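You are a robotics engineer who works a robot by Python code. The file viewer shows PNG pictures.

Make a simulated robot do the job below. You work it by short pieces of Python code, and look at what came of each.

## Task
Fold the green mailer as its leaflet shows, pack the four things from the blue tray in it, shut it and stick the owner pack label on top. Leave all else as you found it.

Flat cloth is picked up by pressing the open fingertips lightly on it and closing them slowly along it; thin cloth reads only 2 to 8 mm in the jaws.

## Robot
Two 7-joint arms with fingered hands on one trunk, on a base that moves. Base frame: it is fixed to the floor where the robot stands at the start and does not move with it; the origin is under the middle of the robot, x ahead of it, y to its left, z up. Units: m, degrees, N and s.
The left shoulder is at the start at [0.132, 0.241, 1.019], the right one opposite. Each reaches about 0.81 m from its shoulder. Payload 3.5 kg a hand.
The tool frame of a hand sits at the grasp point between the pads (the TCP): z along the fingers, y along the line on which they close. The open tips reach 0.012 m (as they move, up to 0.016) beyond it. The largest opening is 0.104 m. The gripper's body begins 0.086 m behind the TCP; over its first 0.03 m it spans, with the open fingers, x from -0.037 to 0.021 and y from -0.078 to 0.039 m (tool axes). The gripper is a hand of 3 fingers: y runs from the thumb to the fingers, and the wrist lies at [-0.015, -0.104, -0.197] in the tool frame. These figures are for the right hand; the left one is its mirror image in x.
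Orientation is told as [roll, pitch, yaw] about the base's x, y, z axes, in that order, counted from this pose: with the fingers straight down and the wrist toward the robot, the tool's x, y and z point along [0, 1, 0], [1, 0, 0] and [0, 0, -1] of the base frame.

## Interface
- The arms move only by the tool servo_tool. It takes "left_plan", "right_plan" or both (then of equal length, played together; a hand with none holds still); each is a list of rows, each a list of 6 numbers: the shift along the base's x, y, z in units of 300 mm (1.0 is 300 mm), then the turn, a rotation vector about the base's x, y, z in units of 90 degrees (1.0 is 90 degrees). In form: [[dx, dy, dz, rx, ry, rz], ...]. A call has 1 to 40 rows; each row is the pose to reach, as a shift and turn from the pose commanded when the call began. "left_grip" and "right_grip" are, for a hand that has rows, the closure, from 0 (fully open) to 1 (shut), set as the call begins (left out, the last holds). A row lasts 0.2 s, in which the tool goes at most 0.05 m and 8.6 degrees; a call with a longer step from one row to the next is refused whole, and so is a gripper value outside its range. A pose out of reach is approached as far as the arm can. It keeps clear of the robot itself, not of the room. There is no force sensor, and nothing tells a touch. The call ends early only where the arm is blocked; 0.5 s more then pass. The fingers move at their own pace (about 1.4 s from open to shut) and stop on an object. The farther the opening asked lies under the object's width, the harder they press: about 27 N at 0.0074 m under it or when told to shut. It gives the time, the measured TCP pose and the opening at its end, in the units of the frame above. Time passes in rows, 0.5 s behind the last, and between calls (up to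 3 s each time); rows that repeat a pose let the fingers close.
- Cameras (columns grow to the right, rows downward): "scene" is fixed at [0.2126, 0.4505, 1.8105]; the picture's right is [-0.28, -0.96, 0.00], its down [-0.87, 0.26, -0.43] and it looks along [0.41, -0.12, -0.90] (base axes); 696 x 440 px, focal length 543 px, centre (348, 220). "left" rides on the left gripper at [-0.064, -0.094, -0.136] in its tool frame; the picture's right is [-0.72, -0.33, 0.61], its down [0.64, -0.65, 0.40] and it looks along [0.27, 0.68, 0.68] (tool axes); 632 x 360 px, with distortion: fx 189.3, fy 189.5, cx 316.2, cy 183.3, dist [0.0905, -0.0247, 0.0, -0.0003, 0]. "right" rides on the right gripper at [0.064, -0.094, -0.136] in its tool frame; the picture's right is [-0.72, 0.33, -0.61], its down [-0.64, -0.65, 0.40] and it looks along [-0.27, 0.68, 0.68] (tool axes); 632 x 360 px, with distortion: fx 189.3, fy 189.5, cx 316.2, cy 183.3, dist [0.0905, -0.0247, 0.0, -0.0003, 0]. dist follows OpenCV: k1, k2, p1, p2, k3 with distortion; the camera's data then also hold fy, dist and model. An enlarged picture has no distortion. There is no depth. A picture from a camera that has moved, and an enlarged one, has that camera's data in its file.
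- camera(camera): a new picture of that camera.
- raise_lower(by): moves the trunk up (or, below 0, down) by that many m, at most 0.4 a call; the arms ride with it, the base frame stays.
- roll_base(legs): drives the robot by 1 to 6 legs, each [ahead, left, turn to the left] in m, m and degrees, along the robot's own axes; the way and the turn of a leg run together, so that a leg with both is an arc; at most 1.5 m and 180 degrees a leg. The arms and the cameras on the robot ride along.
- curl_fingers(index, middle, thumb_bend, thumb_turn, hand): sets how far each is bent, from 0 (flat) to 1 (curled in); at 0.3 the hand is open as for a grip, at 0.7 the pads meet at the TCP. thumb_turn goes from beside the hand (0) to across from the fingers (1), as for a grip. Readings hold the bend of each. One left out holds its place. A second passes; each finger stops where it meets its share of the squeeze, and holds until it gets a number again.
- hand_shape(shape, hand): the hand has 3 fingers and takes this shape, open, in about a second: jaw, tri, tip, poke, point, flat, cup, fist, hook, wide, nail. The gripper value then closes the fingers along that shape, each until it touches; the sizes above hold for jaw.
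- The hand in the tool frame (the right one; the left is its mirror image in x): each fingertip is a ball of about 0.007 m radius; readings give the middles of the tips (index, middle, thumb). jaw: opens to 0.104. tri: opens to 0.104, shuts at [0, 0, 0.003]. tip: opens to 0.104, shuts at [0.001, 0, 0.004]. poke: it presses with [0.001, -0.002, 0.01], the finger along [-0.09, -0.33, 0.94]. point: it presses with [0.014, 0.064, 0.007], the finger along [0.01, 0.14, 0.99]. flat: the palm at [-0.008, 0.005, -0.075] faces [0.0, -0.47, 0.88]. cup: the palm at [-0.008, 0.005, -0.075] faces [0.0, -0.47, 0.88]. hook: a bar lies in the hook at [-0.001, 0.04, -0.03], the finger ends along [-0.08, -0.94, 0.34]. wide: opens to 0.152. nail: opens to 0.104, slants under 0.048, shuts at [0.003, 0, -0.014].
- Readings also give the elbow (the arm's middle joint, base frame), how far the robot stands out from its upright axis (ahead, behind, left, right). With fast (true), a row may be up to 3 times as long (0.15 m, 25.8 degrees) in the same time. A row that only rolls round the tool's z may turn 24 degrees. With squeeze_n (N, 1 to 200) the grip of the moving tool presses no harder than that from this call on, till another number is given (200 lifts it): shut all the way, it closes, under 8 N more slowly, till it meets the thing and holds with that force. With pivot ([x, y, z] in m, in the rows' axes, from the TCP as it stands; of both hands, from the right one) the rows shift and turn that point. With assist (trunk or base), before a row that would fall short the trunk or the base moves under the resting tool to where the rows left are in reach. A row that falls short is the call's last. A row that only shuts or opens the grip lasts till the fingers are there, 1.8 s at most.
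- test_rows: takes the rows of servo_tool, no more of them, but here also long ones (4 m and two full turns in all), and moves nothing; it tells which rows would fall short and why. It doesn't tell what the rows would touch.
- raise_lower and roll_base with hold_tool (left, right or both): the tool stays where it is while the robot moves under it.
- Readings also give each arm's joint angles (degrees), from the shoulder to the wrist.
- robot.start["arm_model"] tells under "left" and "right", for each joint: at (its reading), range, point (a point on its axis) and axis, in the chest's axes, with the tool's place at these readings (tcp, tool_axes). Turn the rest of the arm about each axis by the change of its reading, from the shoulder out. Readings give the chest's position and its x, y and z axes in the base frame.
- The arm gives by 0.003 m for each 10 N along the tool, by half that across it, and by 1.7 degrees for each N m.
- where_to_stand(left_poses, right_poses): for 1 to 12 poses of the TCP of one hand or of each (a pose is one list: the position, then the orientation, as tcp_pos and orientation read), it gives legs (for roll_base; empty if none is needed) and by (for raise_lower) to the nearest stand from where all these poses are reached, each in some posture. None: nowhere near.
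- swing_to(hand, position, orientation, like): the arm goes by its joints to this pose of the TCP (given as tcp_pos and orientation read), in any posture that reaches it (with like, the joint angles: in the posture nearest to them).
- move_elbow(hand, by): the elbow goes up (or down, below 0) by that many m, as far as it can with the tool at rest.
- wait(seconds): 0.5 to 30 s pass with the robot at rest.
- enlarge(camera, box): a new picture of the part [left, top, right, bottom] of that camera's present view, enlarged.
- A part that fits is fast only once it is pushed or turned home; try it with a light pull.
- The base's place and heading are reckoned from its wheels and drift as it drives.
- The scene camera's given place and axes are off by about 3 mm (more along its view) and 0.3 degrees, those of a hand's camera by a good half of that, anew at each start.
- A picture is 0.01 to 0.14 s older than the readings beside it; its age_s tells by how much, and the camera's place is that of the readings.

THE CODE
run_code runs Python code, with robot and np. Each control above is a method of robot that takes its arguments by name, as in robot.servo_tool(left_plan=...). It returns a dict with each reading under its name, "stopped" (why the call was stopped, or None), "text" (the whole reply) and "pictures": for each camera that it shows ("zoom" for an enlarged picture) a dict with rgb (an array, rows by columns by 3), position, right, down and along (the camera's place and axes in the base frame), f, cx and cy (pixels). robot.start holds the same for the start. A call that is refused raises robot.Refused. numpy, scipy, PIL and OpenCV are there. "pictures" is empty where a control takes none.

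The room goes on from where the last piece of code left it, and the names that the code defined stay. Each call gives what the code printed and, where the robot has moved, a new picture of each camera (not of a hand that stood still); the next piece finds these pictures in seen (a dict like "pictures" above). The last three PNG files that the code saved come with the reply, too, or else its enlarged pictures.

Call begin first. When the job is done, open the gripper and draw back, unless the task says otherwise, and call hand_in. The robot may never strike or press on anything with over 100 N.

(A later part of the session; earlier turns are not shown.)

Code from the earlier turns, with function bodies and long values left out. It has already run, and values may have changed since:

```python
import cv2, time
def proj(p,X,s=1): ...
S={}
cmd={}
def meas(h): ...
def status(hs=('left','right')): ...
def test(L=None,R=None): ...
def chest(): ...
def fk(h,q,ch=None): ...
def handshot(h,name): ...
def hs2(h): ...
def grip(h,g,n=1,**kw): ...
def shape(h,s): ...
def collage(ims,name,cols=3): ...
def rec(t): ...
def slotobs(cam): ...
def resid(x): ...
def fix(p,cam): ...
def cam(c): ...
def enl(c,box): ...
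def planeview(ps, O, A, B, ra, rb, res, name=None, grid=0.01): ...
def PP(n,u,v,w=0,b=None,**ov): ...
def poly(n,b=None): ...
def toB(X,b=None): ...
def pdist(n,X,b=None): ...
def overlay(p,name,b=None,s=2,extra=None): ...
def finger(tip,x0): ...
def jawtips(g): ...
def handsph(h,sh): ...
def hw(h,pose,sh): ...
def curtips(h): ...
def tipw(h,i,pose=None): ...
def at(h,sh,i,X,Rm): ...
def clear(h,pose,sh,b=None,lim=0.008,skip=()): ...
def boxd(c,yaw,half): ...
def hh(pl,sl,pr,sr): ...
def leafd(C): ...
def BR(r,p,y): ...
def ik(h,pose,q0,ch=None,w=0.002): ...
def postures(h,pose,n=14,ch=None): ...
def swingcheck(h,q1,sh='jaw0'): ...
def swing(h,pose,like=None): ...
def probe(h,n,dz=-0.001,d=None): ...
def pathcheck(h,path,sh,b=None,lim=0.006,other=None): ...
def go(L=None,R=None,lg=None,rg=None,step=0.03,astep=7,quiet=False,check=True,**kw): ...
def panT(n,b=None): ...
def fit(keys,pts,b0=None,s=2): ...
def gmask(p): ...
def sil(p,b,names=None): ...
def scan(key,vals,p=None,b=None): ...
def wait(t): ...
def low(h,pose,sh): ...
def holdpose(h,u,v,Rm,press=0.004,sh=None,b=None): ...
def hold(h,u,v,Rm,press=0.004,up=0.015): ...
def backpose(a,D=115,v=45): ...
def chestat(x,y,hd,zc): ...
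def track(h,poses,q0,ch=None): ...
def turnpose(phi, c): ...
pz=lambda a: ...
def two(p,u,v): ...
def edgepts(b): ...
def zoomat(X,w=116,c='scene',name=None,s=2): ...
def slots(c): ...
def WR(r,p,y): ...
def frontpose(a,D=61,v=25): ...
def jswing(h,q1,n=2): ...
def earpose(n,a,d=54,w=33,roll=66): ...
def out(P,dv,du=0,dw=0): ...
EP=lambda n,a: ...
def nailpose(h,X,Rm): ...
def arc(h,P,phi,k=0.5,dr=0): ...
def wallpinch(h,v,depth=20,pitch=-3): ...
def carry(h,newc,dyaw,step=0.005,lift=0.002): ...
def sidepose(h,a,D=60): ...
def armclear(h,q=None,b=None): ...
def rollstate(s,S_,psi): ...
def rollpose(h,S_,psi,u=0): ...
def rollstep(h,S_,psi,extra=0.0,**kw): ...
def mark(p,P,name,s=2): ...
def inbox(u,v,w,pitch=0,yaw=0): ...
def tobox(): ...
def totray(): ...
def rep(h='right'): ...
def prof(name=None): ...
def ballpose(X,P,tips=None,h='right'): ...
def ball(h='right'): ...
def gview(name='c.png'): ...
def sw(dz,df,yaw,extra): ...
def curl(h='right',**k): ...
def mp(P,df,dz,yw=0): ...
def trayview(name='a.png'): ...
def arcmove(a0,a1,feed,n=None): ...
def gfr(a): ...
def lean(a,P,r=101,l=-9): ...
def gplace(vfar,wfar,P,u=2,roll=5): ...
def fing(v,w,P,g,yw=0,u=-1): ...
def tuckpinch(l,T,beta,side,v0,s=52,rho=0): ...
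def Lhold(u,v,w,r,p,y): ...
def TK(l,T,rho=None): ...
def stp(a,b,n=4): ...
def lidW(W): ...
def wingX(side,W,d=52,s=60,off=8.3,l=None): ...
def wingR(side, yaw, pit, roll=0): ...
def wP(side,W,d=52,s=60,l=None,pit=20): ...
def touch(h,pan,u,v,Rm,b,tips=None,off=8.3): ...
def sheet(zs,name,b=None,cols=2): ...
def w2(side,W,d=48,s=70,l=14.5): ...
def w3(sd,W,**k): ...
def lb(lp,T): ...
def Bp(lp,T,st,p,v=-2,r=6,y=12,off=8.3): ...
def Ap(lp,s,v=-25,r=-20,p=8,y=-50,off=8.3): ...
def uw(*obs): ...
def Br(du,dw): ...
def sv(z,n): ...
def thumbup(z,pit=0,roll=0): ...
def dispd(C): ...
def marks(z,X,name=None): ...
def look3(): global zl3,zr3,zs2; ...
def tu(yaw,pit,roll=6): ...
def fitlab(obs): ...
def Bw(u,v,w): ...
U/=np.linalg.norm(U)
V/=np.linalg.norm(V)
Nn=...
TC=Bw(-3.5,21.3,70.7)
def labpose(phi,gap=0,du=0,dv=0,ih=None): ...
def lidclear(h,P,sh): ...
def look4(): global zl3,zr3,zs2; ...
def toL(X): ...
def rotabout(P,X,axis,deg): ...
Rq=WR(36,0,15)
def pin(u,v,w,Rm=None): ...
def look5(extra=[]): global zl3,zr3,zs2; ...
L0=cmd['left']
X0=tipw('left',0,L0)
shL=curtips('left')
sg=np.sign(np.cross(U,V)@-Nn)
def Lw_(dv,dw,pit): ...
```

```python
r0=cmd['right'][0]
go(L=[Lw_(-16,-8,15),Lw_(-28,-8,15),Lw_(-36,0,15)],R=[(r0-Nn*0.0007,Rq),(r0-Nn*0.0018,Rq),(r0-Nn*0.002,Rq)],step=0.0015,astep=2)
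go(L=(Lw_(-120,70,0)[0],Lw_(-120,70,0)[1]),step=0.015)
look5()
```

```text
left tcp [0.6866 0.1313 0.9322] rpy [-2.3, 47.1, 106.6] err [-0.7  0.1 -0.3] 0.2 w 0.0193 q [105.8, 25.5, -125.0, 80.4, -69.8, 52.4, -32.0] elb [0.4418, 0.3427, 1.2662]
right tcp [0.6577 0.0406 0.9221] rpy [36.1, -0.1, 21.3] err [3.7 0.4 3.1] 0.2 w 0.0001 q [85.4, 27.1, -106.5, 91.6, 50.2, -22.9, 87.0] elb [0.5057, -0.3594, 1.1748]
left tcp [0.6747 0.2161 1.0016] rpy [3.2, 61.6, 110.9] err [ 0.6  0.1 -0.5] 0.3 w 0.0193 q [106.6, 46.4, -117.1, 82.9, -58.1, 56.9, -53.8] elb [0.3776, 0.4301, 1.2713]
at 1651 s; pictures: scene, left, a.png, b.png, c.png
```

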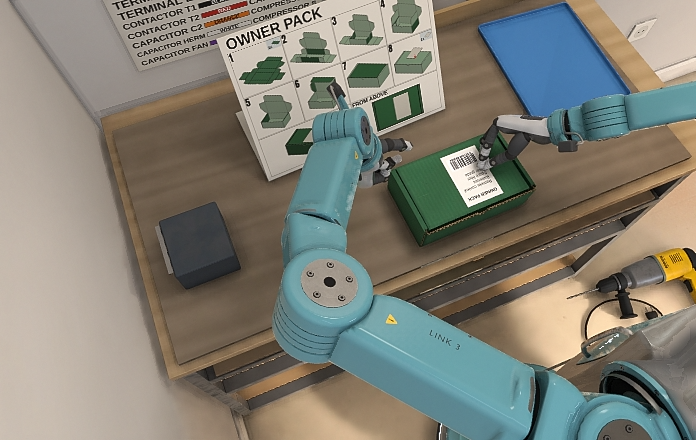

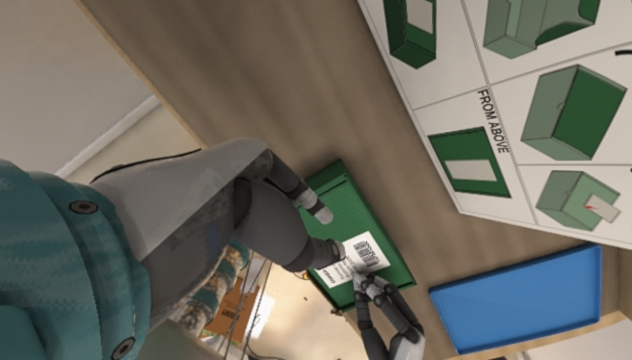

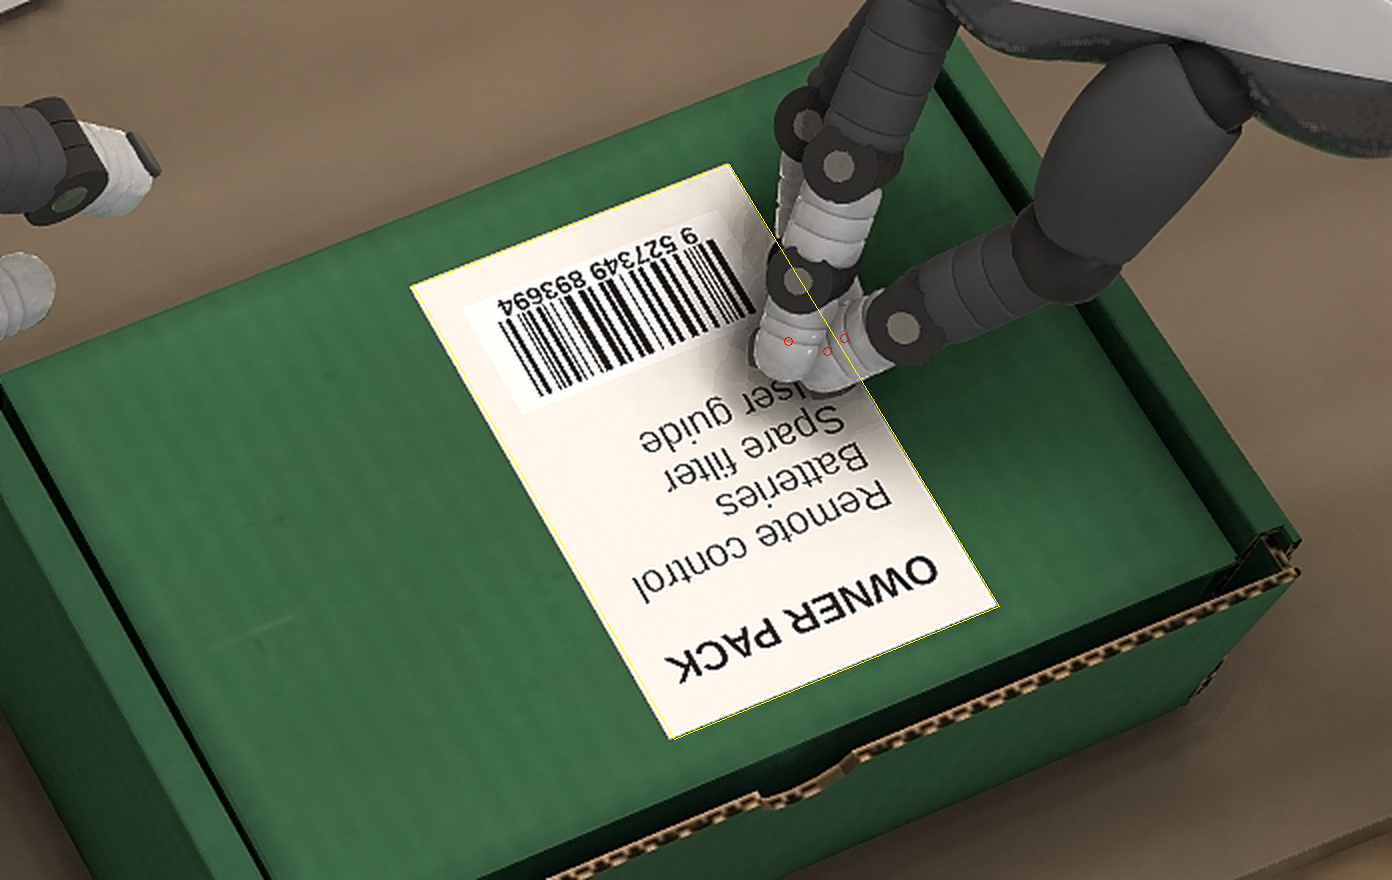

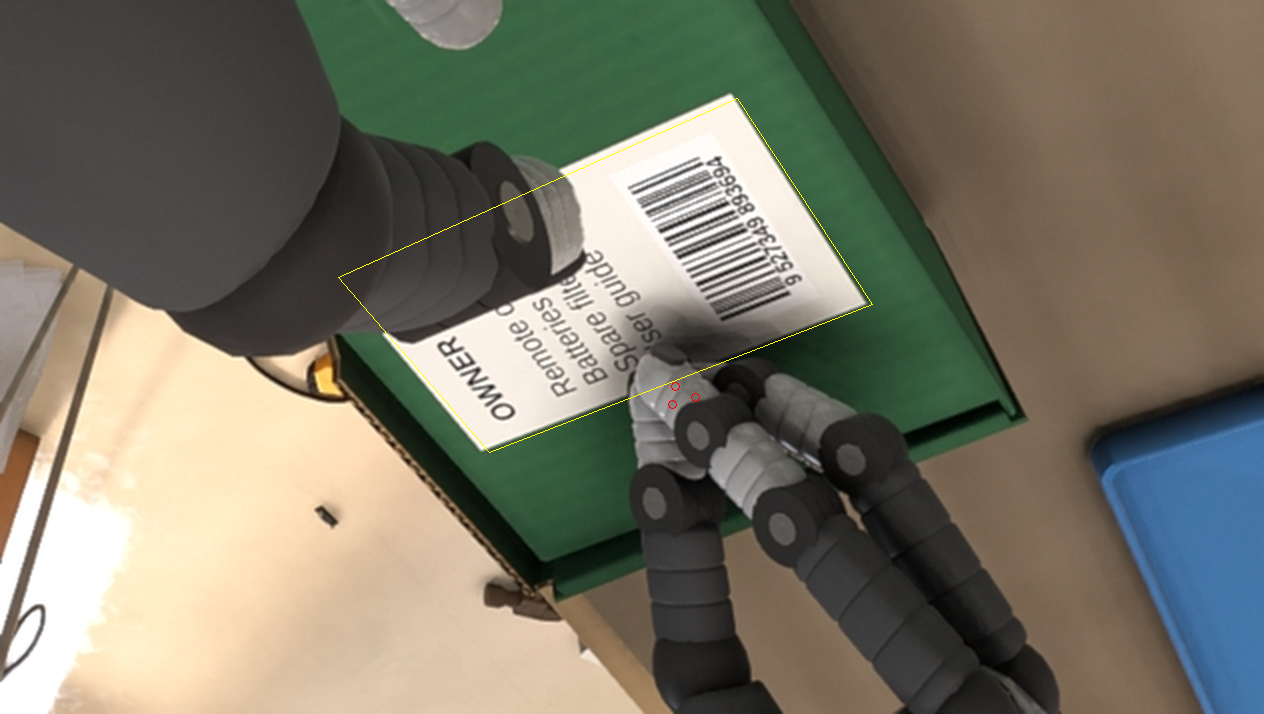

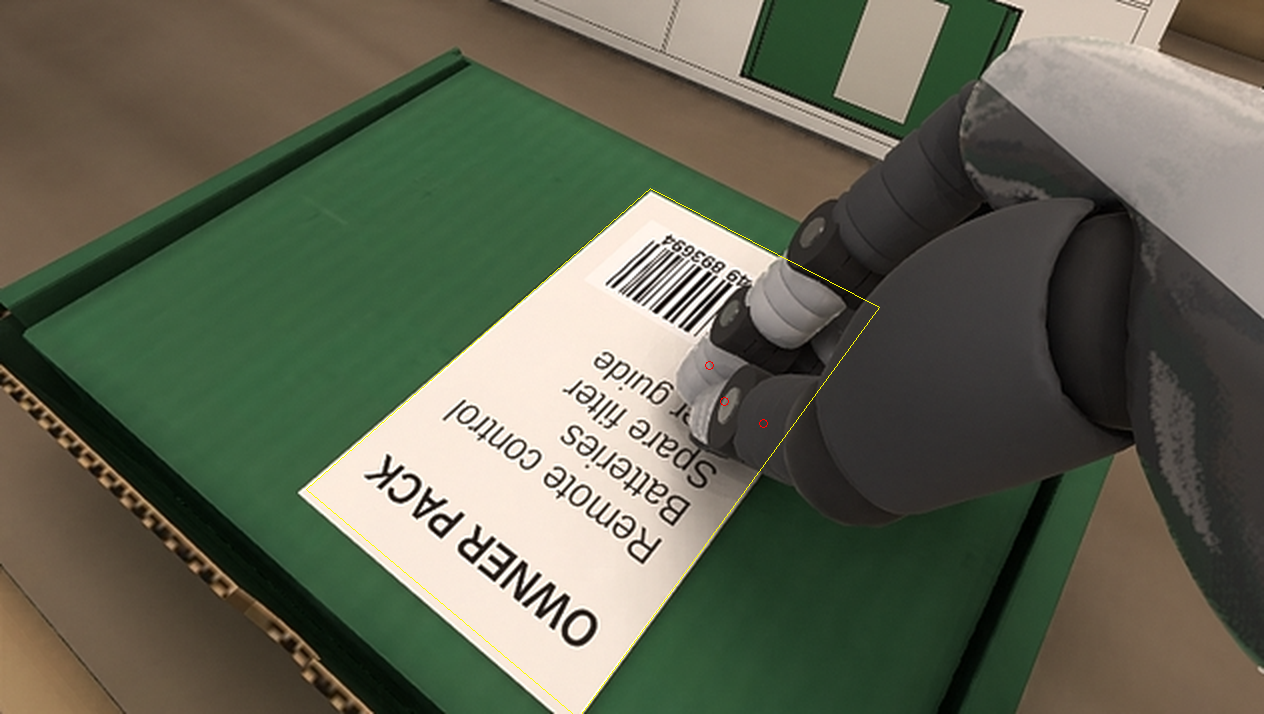

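```python
go(R=pin(-4,33.5,20),step=0.004,quiet=True)
Rv=WR(3,-3,20); RT=np.array(S['right_fingertips'])
def prs(u,v,w):
    Tt=RT@Rv.T; c=Tt[:2].mean(0); lo=(Tt@Nn).min()-c@Nn
    return (TC+(U*(u+2.5)+V*v+Nn*w)*1e-3-c-Nn*lo,Rv)
print([toL(prs(0,0,7.5)[0]+Rv@t) for t in RT])
print(test(R=[prs(u,v,4) for u,v in [(0,0),(-46,-24),(46,-24),(46,24),(-46,24)]]))
go(R=[prs(0,15,25),prs(0,0,16)],step=0.01,quiet=True)
for w in (11,9,7,5,3.5):
    go(R=prs(0,0,w),step=0.002,quiet=True); m=meas('right'); print(w,((m[0]-cmd['right'][0])*1000).round(1),[toL(tipw('right',i))[2] for i in range(3)])
wait(2)
look5()
```

```text
[array([ 3.7, -8.1,  7.5]), array([1.3, 8.1, 7.5]), array([ 7.5, -0.3,  8.9])]
every row is in reach
right fingertips at the last pose, as now bent (base frame): [[0.695, 0.056, 0.911], [0.699, 0.04, 0.912], [0.692, 0.047, 0.912]]
11 [ 1.5  0.3 -0.1] [np.float64(10.9), np.float64(10.9), np.float64(12.3)]
9 [3.3 0.2 1.4] [np.float64(10.3), np.float64(10.3), np.float64(11.7)]
7 [3.2 0.3 3.3] [np.float64(10.2), np.float64(10.2), np.float64(11.6)]
5 [3.2 0.3 5.1] [np.float64(10.6), np.float64(10.0), np.float64(11.4)]
3.5 [3.2 0.4 6.5] [np.float64(10.5), np.float64(9.9), np.float64(10.9)]
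at 1659 s; pictures: scene, right, a.png, b.png, c.png
```

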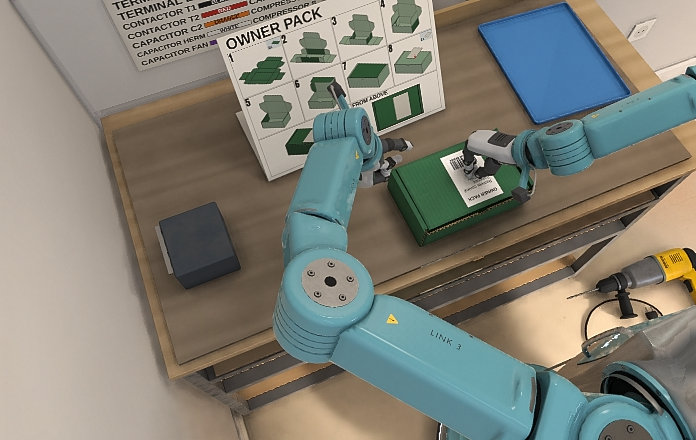

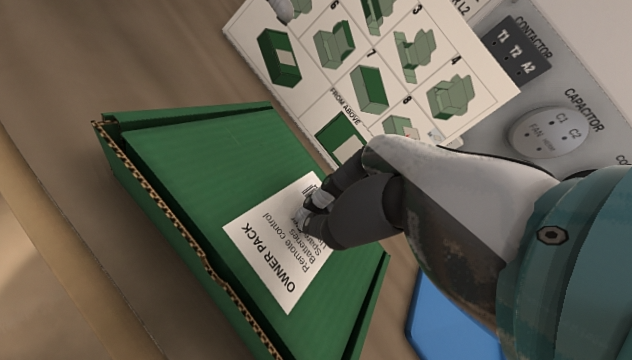

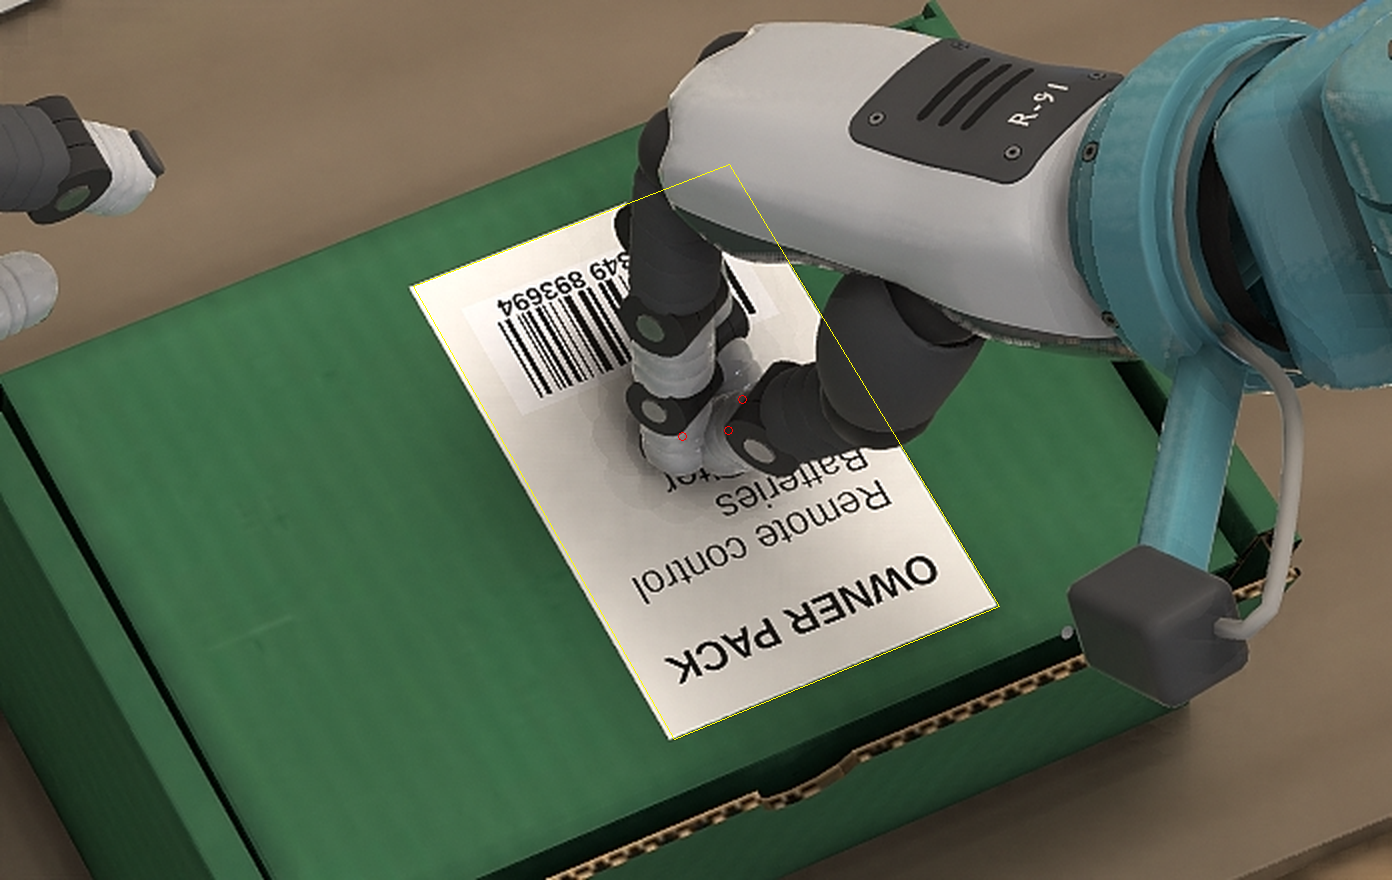

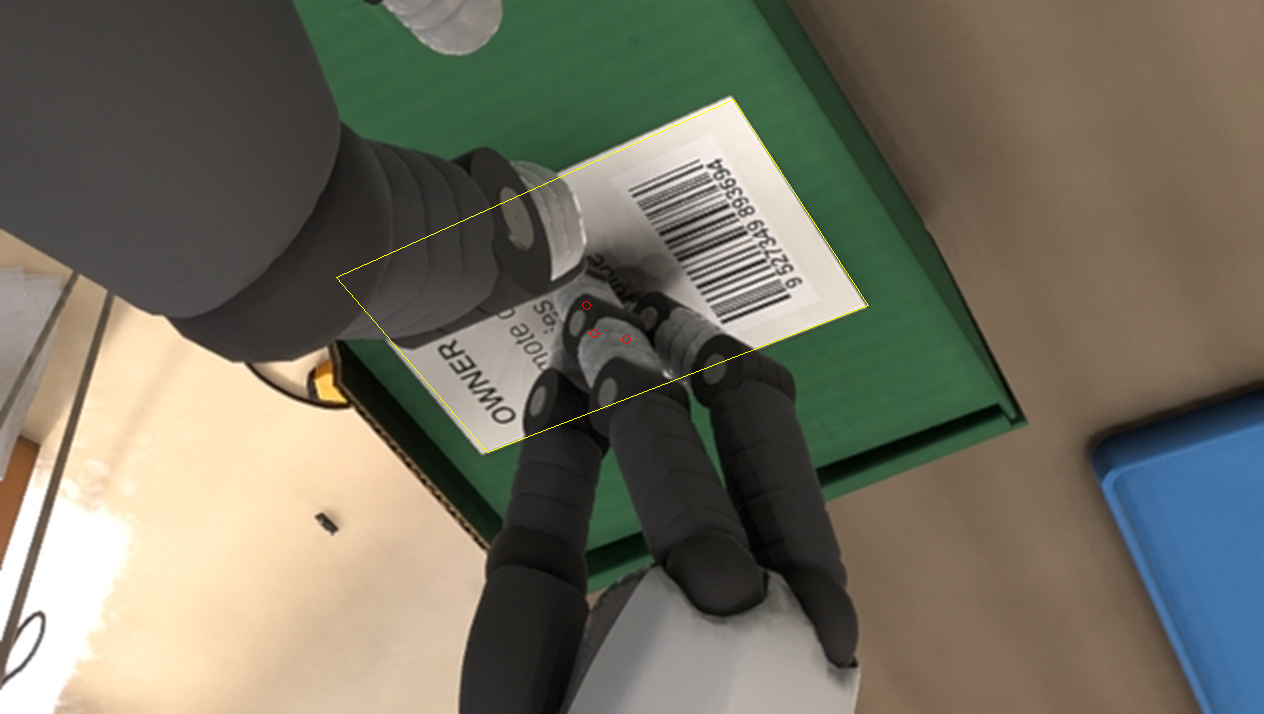

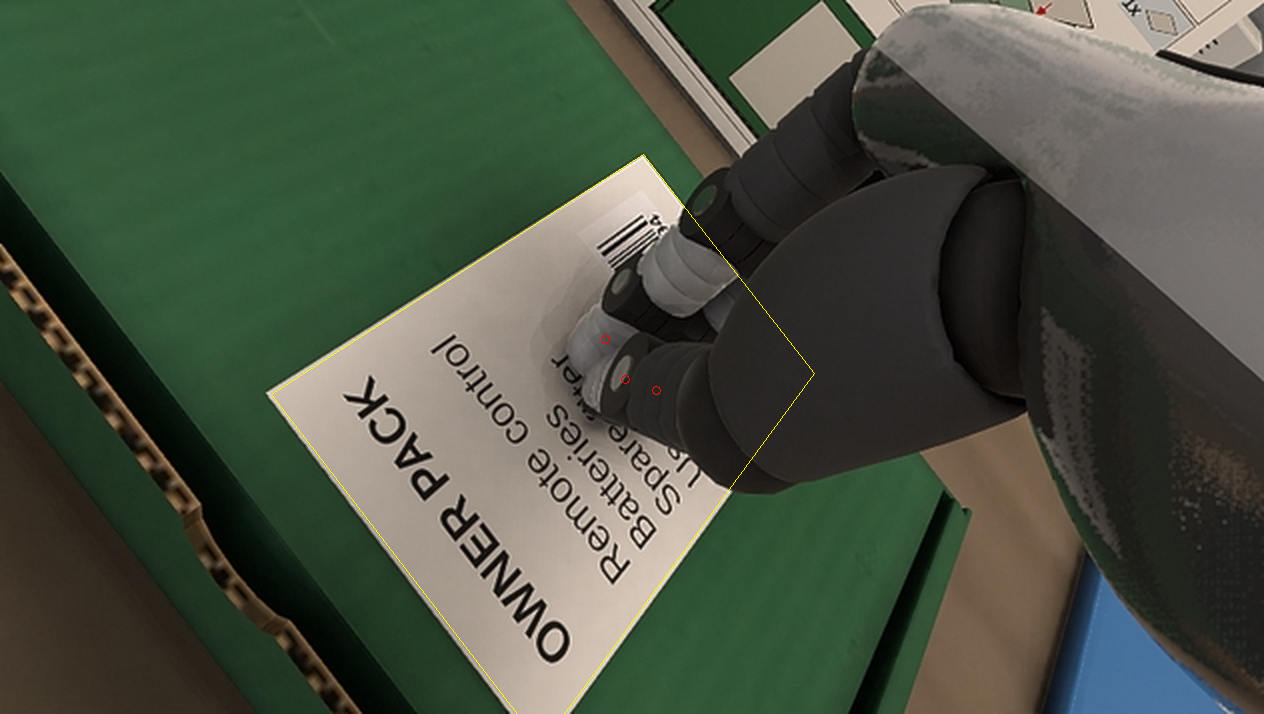

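```python
go(R=prs(0,0,17),step=0.004,quiet=True)
grid=[(0,-23),(-24,-23),(-47,-23),(-47,0),(-24,0),(-47,23),(-24,23),(0,23),(24,23),(47,23),(47,0),(24,0),(47,-23),(24,-23)]
for u,v in grid:
    go(R=prs(u,v,17),step=0.012,quiet=True)
    go(R=[prs(u,v,11),prs(u,v,8),prs(u,v,5)],step=0.004,quiet=True)
    e=((meas('right')[0]-cmd['right'][0])*1000).round(1); wait(1)
    go(R=prs(u,v,17),step=0.006,quiet=True); print((u,v),e)
go(R=(prs(20,60,70)[0],WR(15,-8,20)),step=0.02)
look5()
```

```text
(0, -23) [2.8 0.1 3.7]
(-24, -23) [ 4.2 -0.3  3.1]
(-47, -23) [ 2.4 -0.5  2.9]
(-47, 0) [ 3.  -0.7  3.6]
(-24, 0) [ 3.8 -0.8  3.8]
(-47, 23) [ 2.9 -0.5  3.7]
(-24, 23) [ 3.  -1.2  4.4]
(0, 23) [2.9 1.6 4.2]
(24, 23) [ 3.7 -0.2  4.4]
(47, 23) [3.5 0.5 4.2]
(47, 0) [ 3.1 -0.   4.4]
(24, 0) [ 3.9 -0.7  3.6]
(47, -23) [ 3.2 -1.4  4.8]
(24, -23) [ 4.  -0.2  3.5]
right tcp [0.6307 0.0051 0.9773] rpy [14.8, -7.8, 26.0] err [ 1.9 -0.3  0.1] 0.4 w 0.0001 q [95.9, 30.6, -108.2, 111.6, 37.4, -46.4, 90.4] elb [0.5069, -0.3737, 1.2343]
at 1713 s; pictures: scene, right, a.png, b.png, c.png
```

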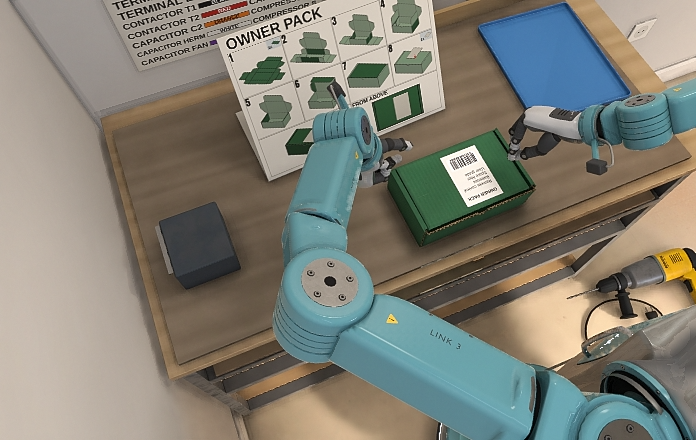

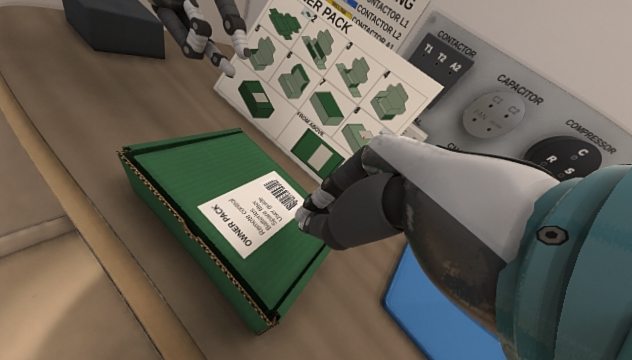

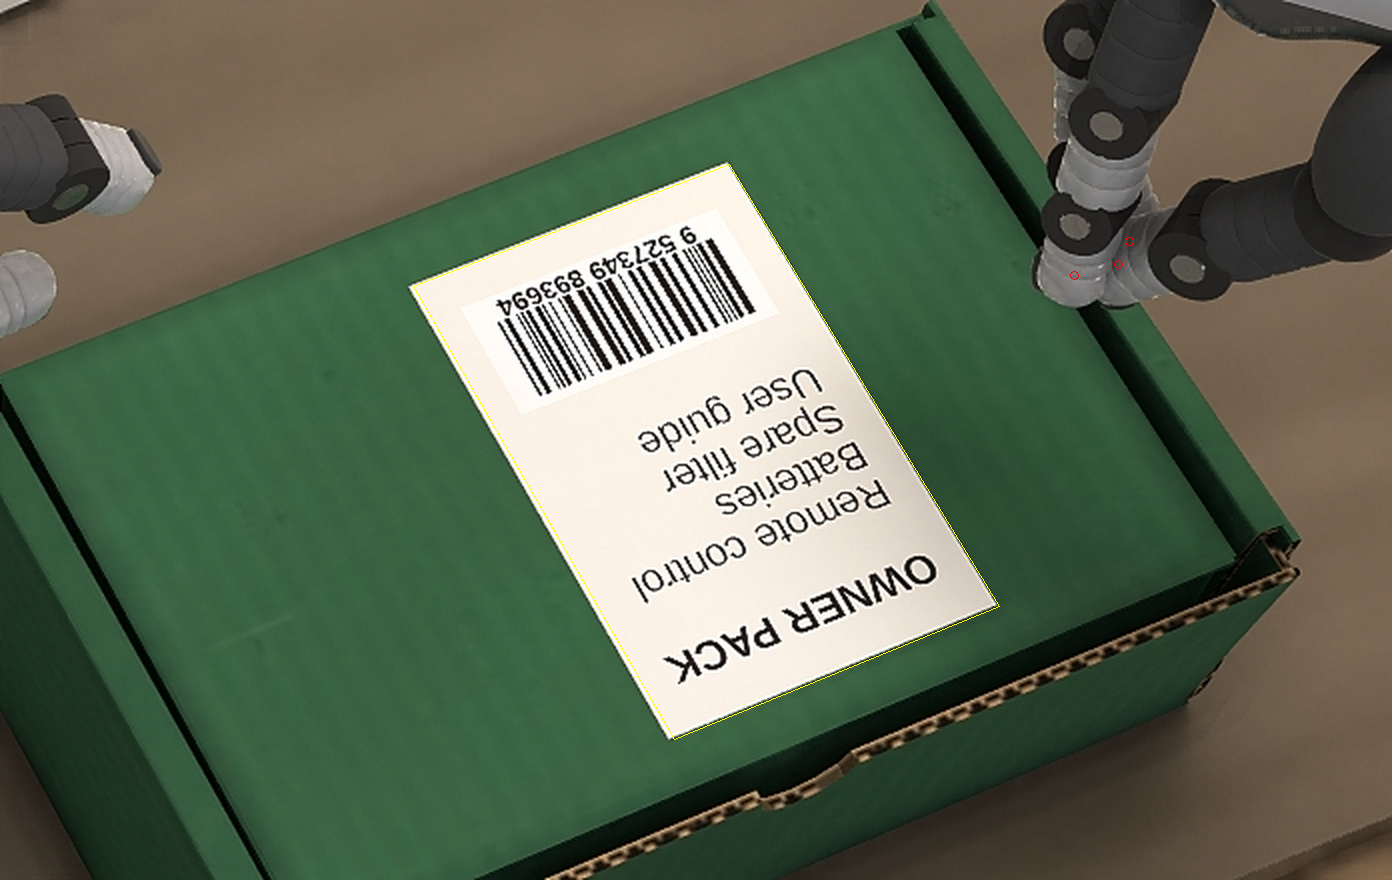

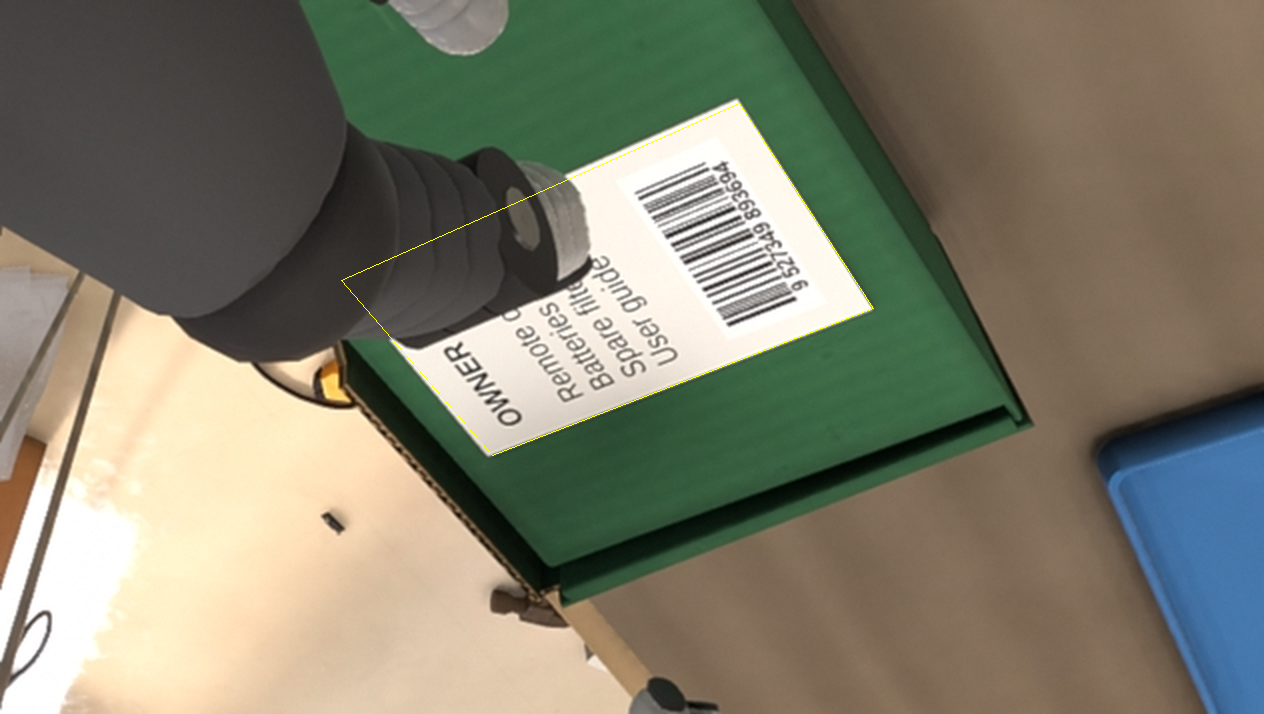

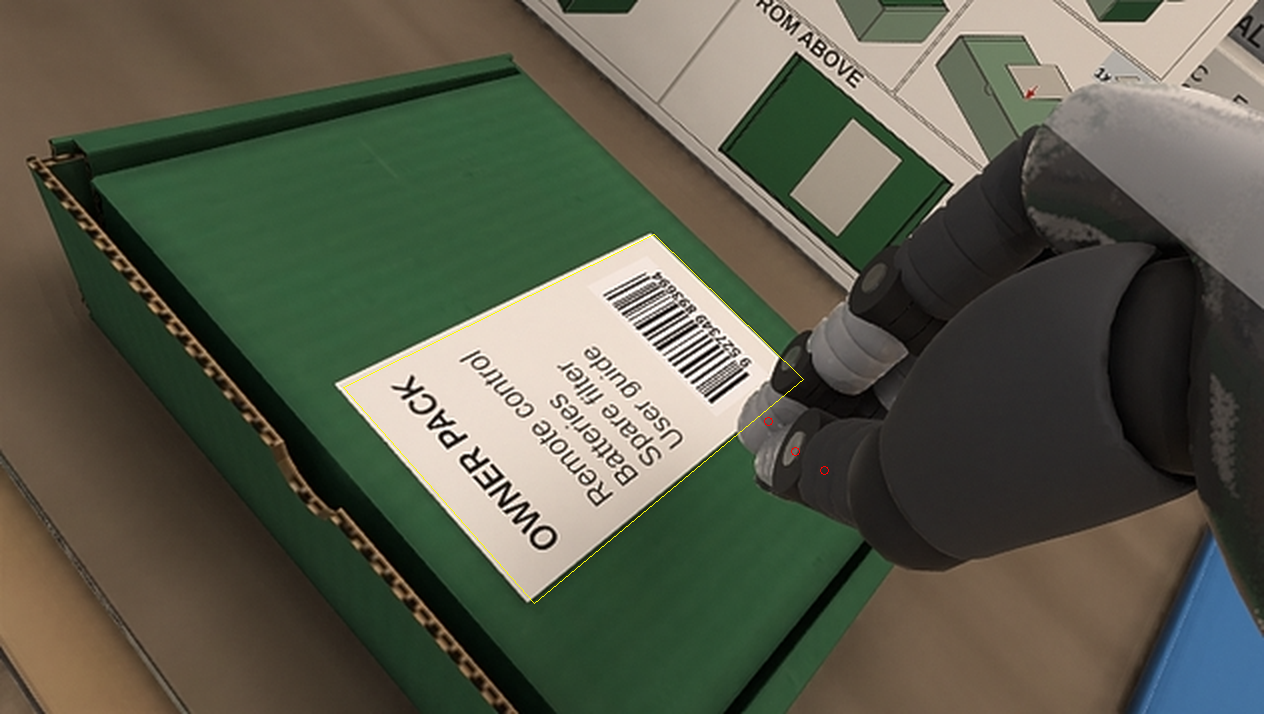

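```python
def labcorners():
    z=zoomat(TC,150,'scene'); g=np.asarray(z['rgb']).astype(np.uint8); m=(g.min(2)>120).astype(np.uint8)
    n,l,st,ce=cv2.connectedComponentsWithStats(m); c=proj(z,np.array([TC-V*0.03]),1)[0]; k=l[int(c[1]),int(c[0])]
    ys,xs=np.nonzero(l==k); i=np.argmin(xs); j=np.argmax(ys)
    return (int(xs[i]),int(ys[i])),(int(xs[j]),int(ys[j]))
print(labcorners())
go(R=[prs(0,10,30),prs(0,0,16)],step=0.015,quiet=True)
go(R=prs(0,0,7.5),step=0.003,quiet=True)
go(R=prs(0,7,7.5),step=0.0015); print(labcorners())
look5()
```

```text
((204, 143), (334, 369))
right tcp [0.6476 0.0628 0.9176] rpy [2.9, -3.1, 26.3] err [2.9 2.1 2. ] 0.2 w 0.0001 q [93.4, 9.7, -112.5, 91.8, 42.9, -52.9, 86.3] elb [0.5226, -0.271, 1.219]
((204, 143), (334, 369))
at 1718 s; pictures: scene, right, a.png, b.png, c.png
```

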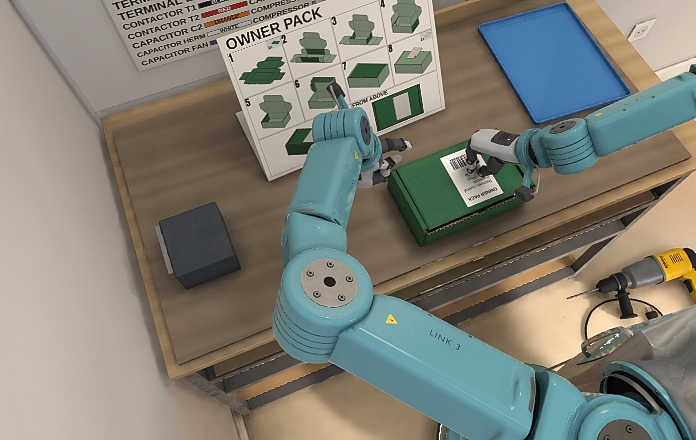

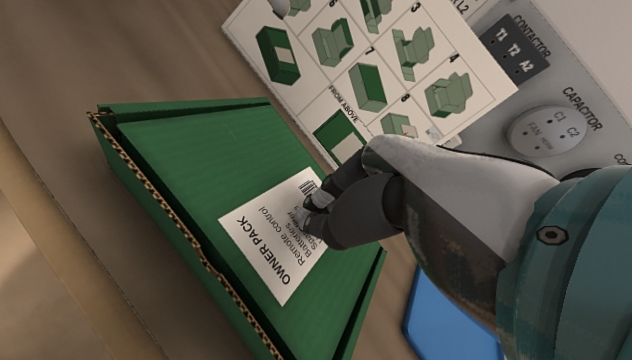

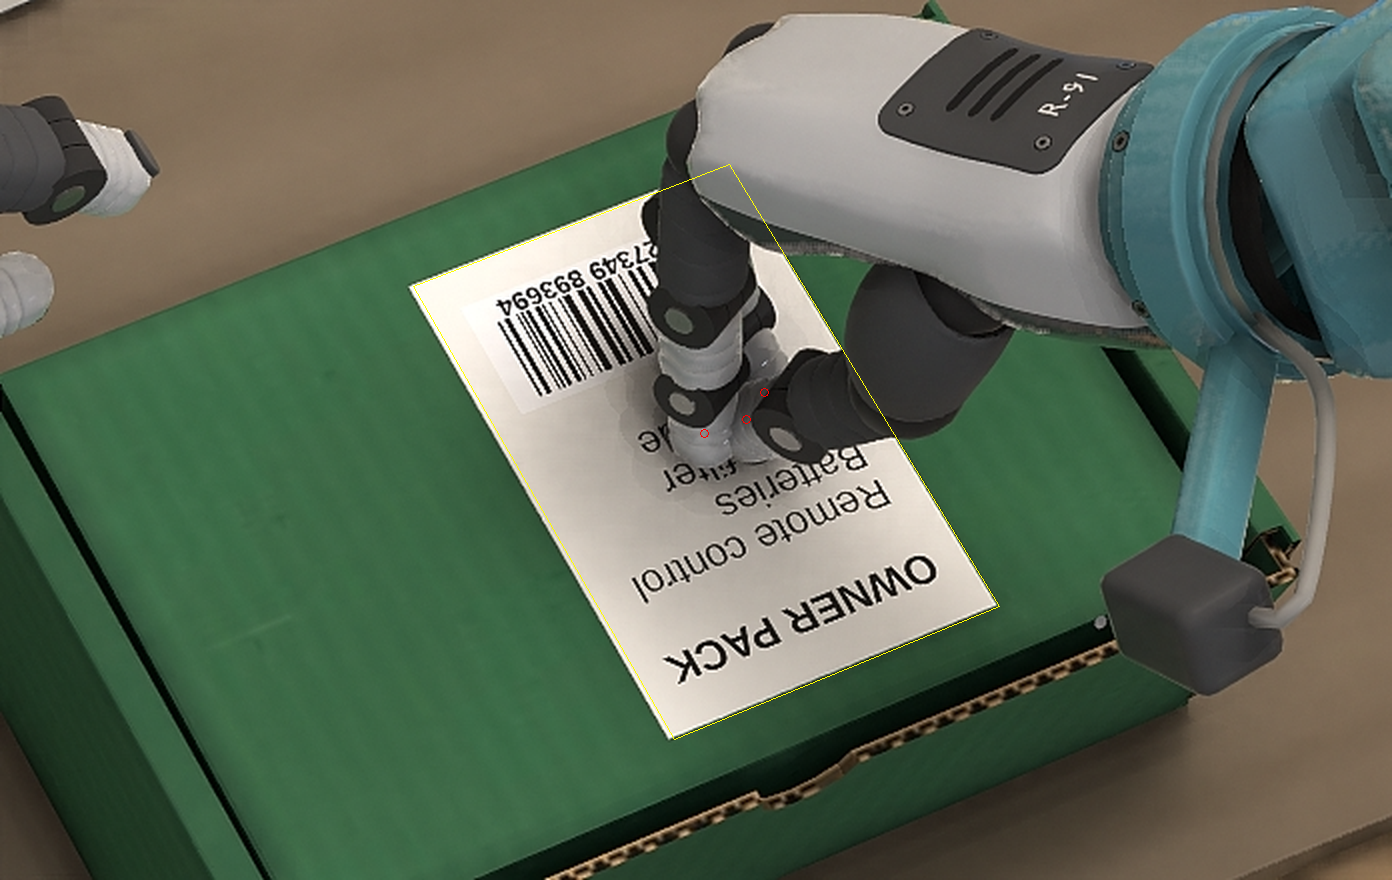

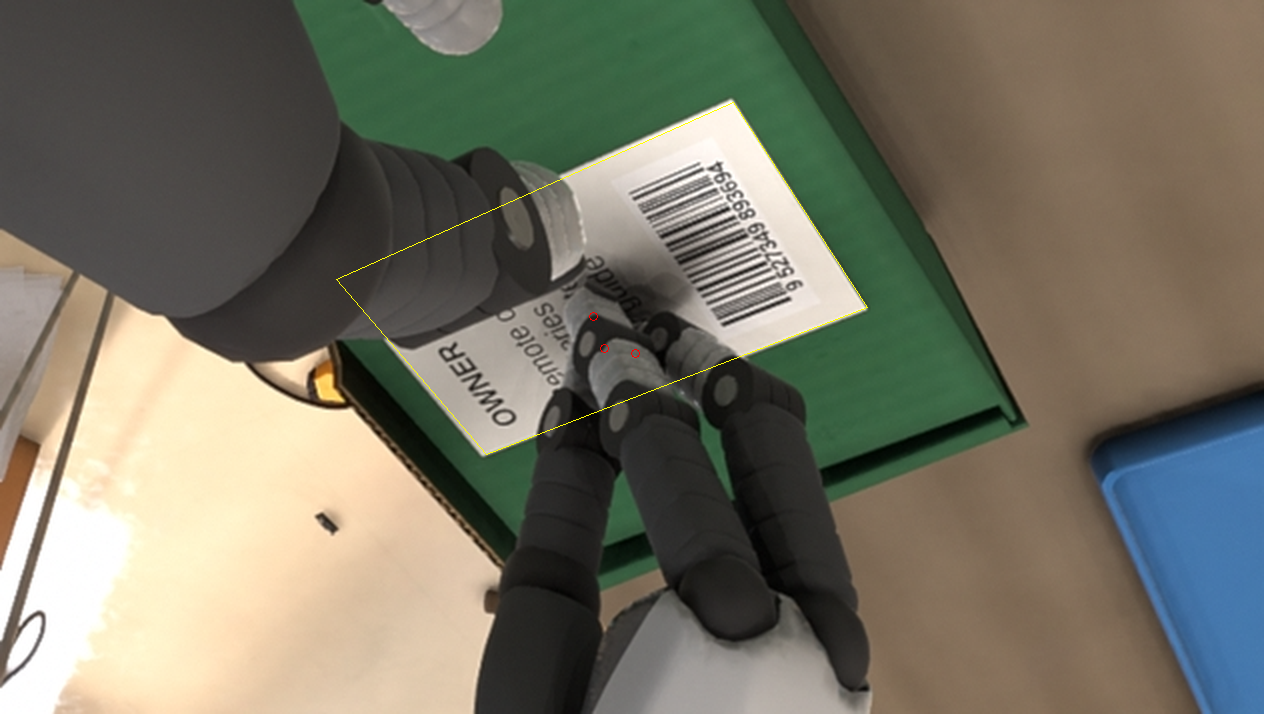

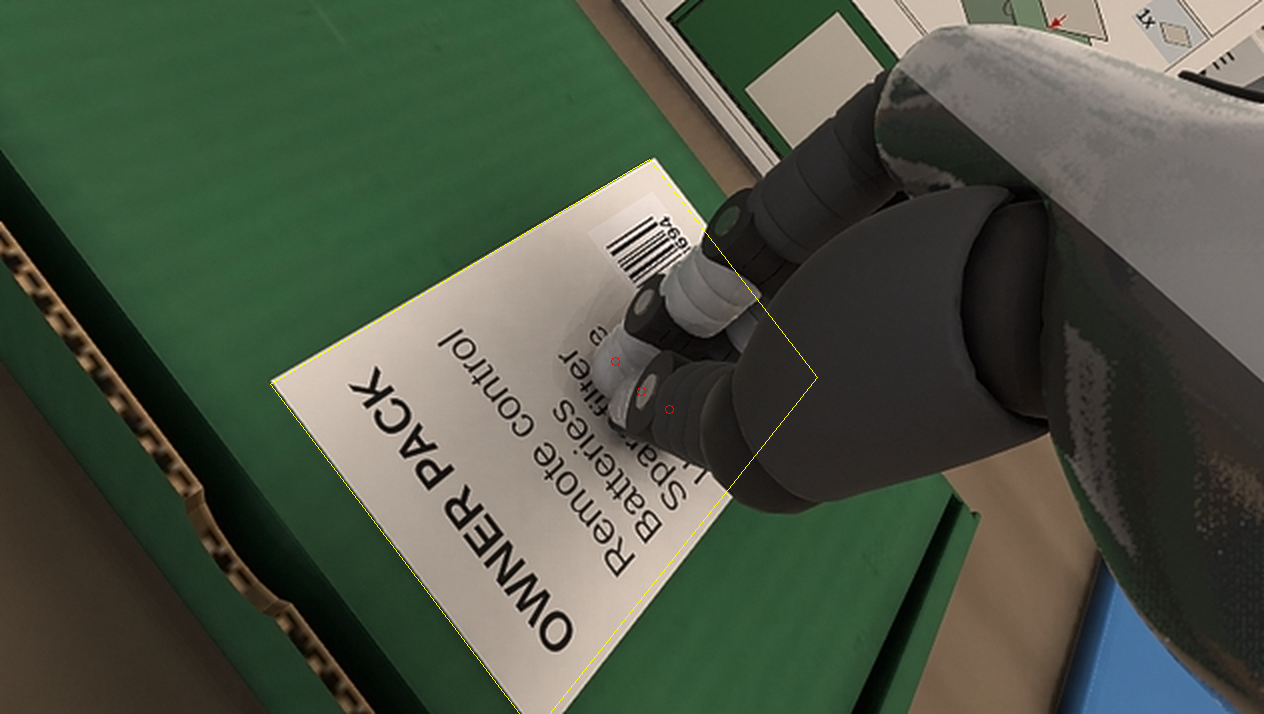

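```python
go(R=prs(0,7,17),step=0.005,quiet=True)
for k,u in enumerate((-12,-36,-51,12,36,51)):
    s_=1 if k%2 else -1
    go(R=prs(u,-26*s_,17),step=0.015,quiet=True)
    go(R=prs(u,-26*s_,6.5),step=0.004,quiet=True)
    go(R=prs(u,26*s_,6.5),step=0.005,quiet=True); e=((meas('right')[0]-cmd['right'][0])*1000).round(1)
    go(R=prs(u,26*s_,17),step=0.005,quiet=True); print(u,e)
go(R=[(prs(30,60,70)[0],WR(12,-8,20)),(PP('base',60,190,200),WR(25,-12,20))],step=0.02)
print(labcorners())
look5()
```

```text
-12 [ 2.9 -1.1  2.9]
-36 [3.2 0.1 3.5]
-51 [ 3.1 -0.1  1.7]
12 [2.5 1.3 3.4]
36 [ 3.6 -0.8  2.2]
51 [2.7 1.5 3.5]
right tcp [ 0.6065 -0.1088  1.0346] rpy [25.0, -12.1, 26.2] err [ 2.7 -1.5  0.3] 0.1 w 0.0001 q [105.7, 60.1, -114.5, 127.0, 43.9, -27.9, 80.5] elb [0.4175, -0.5019, 1.2592]
((204, 143), (334, 369))
at 1753 s; pictures: scene, right, a.png, b.png, c.png
```

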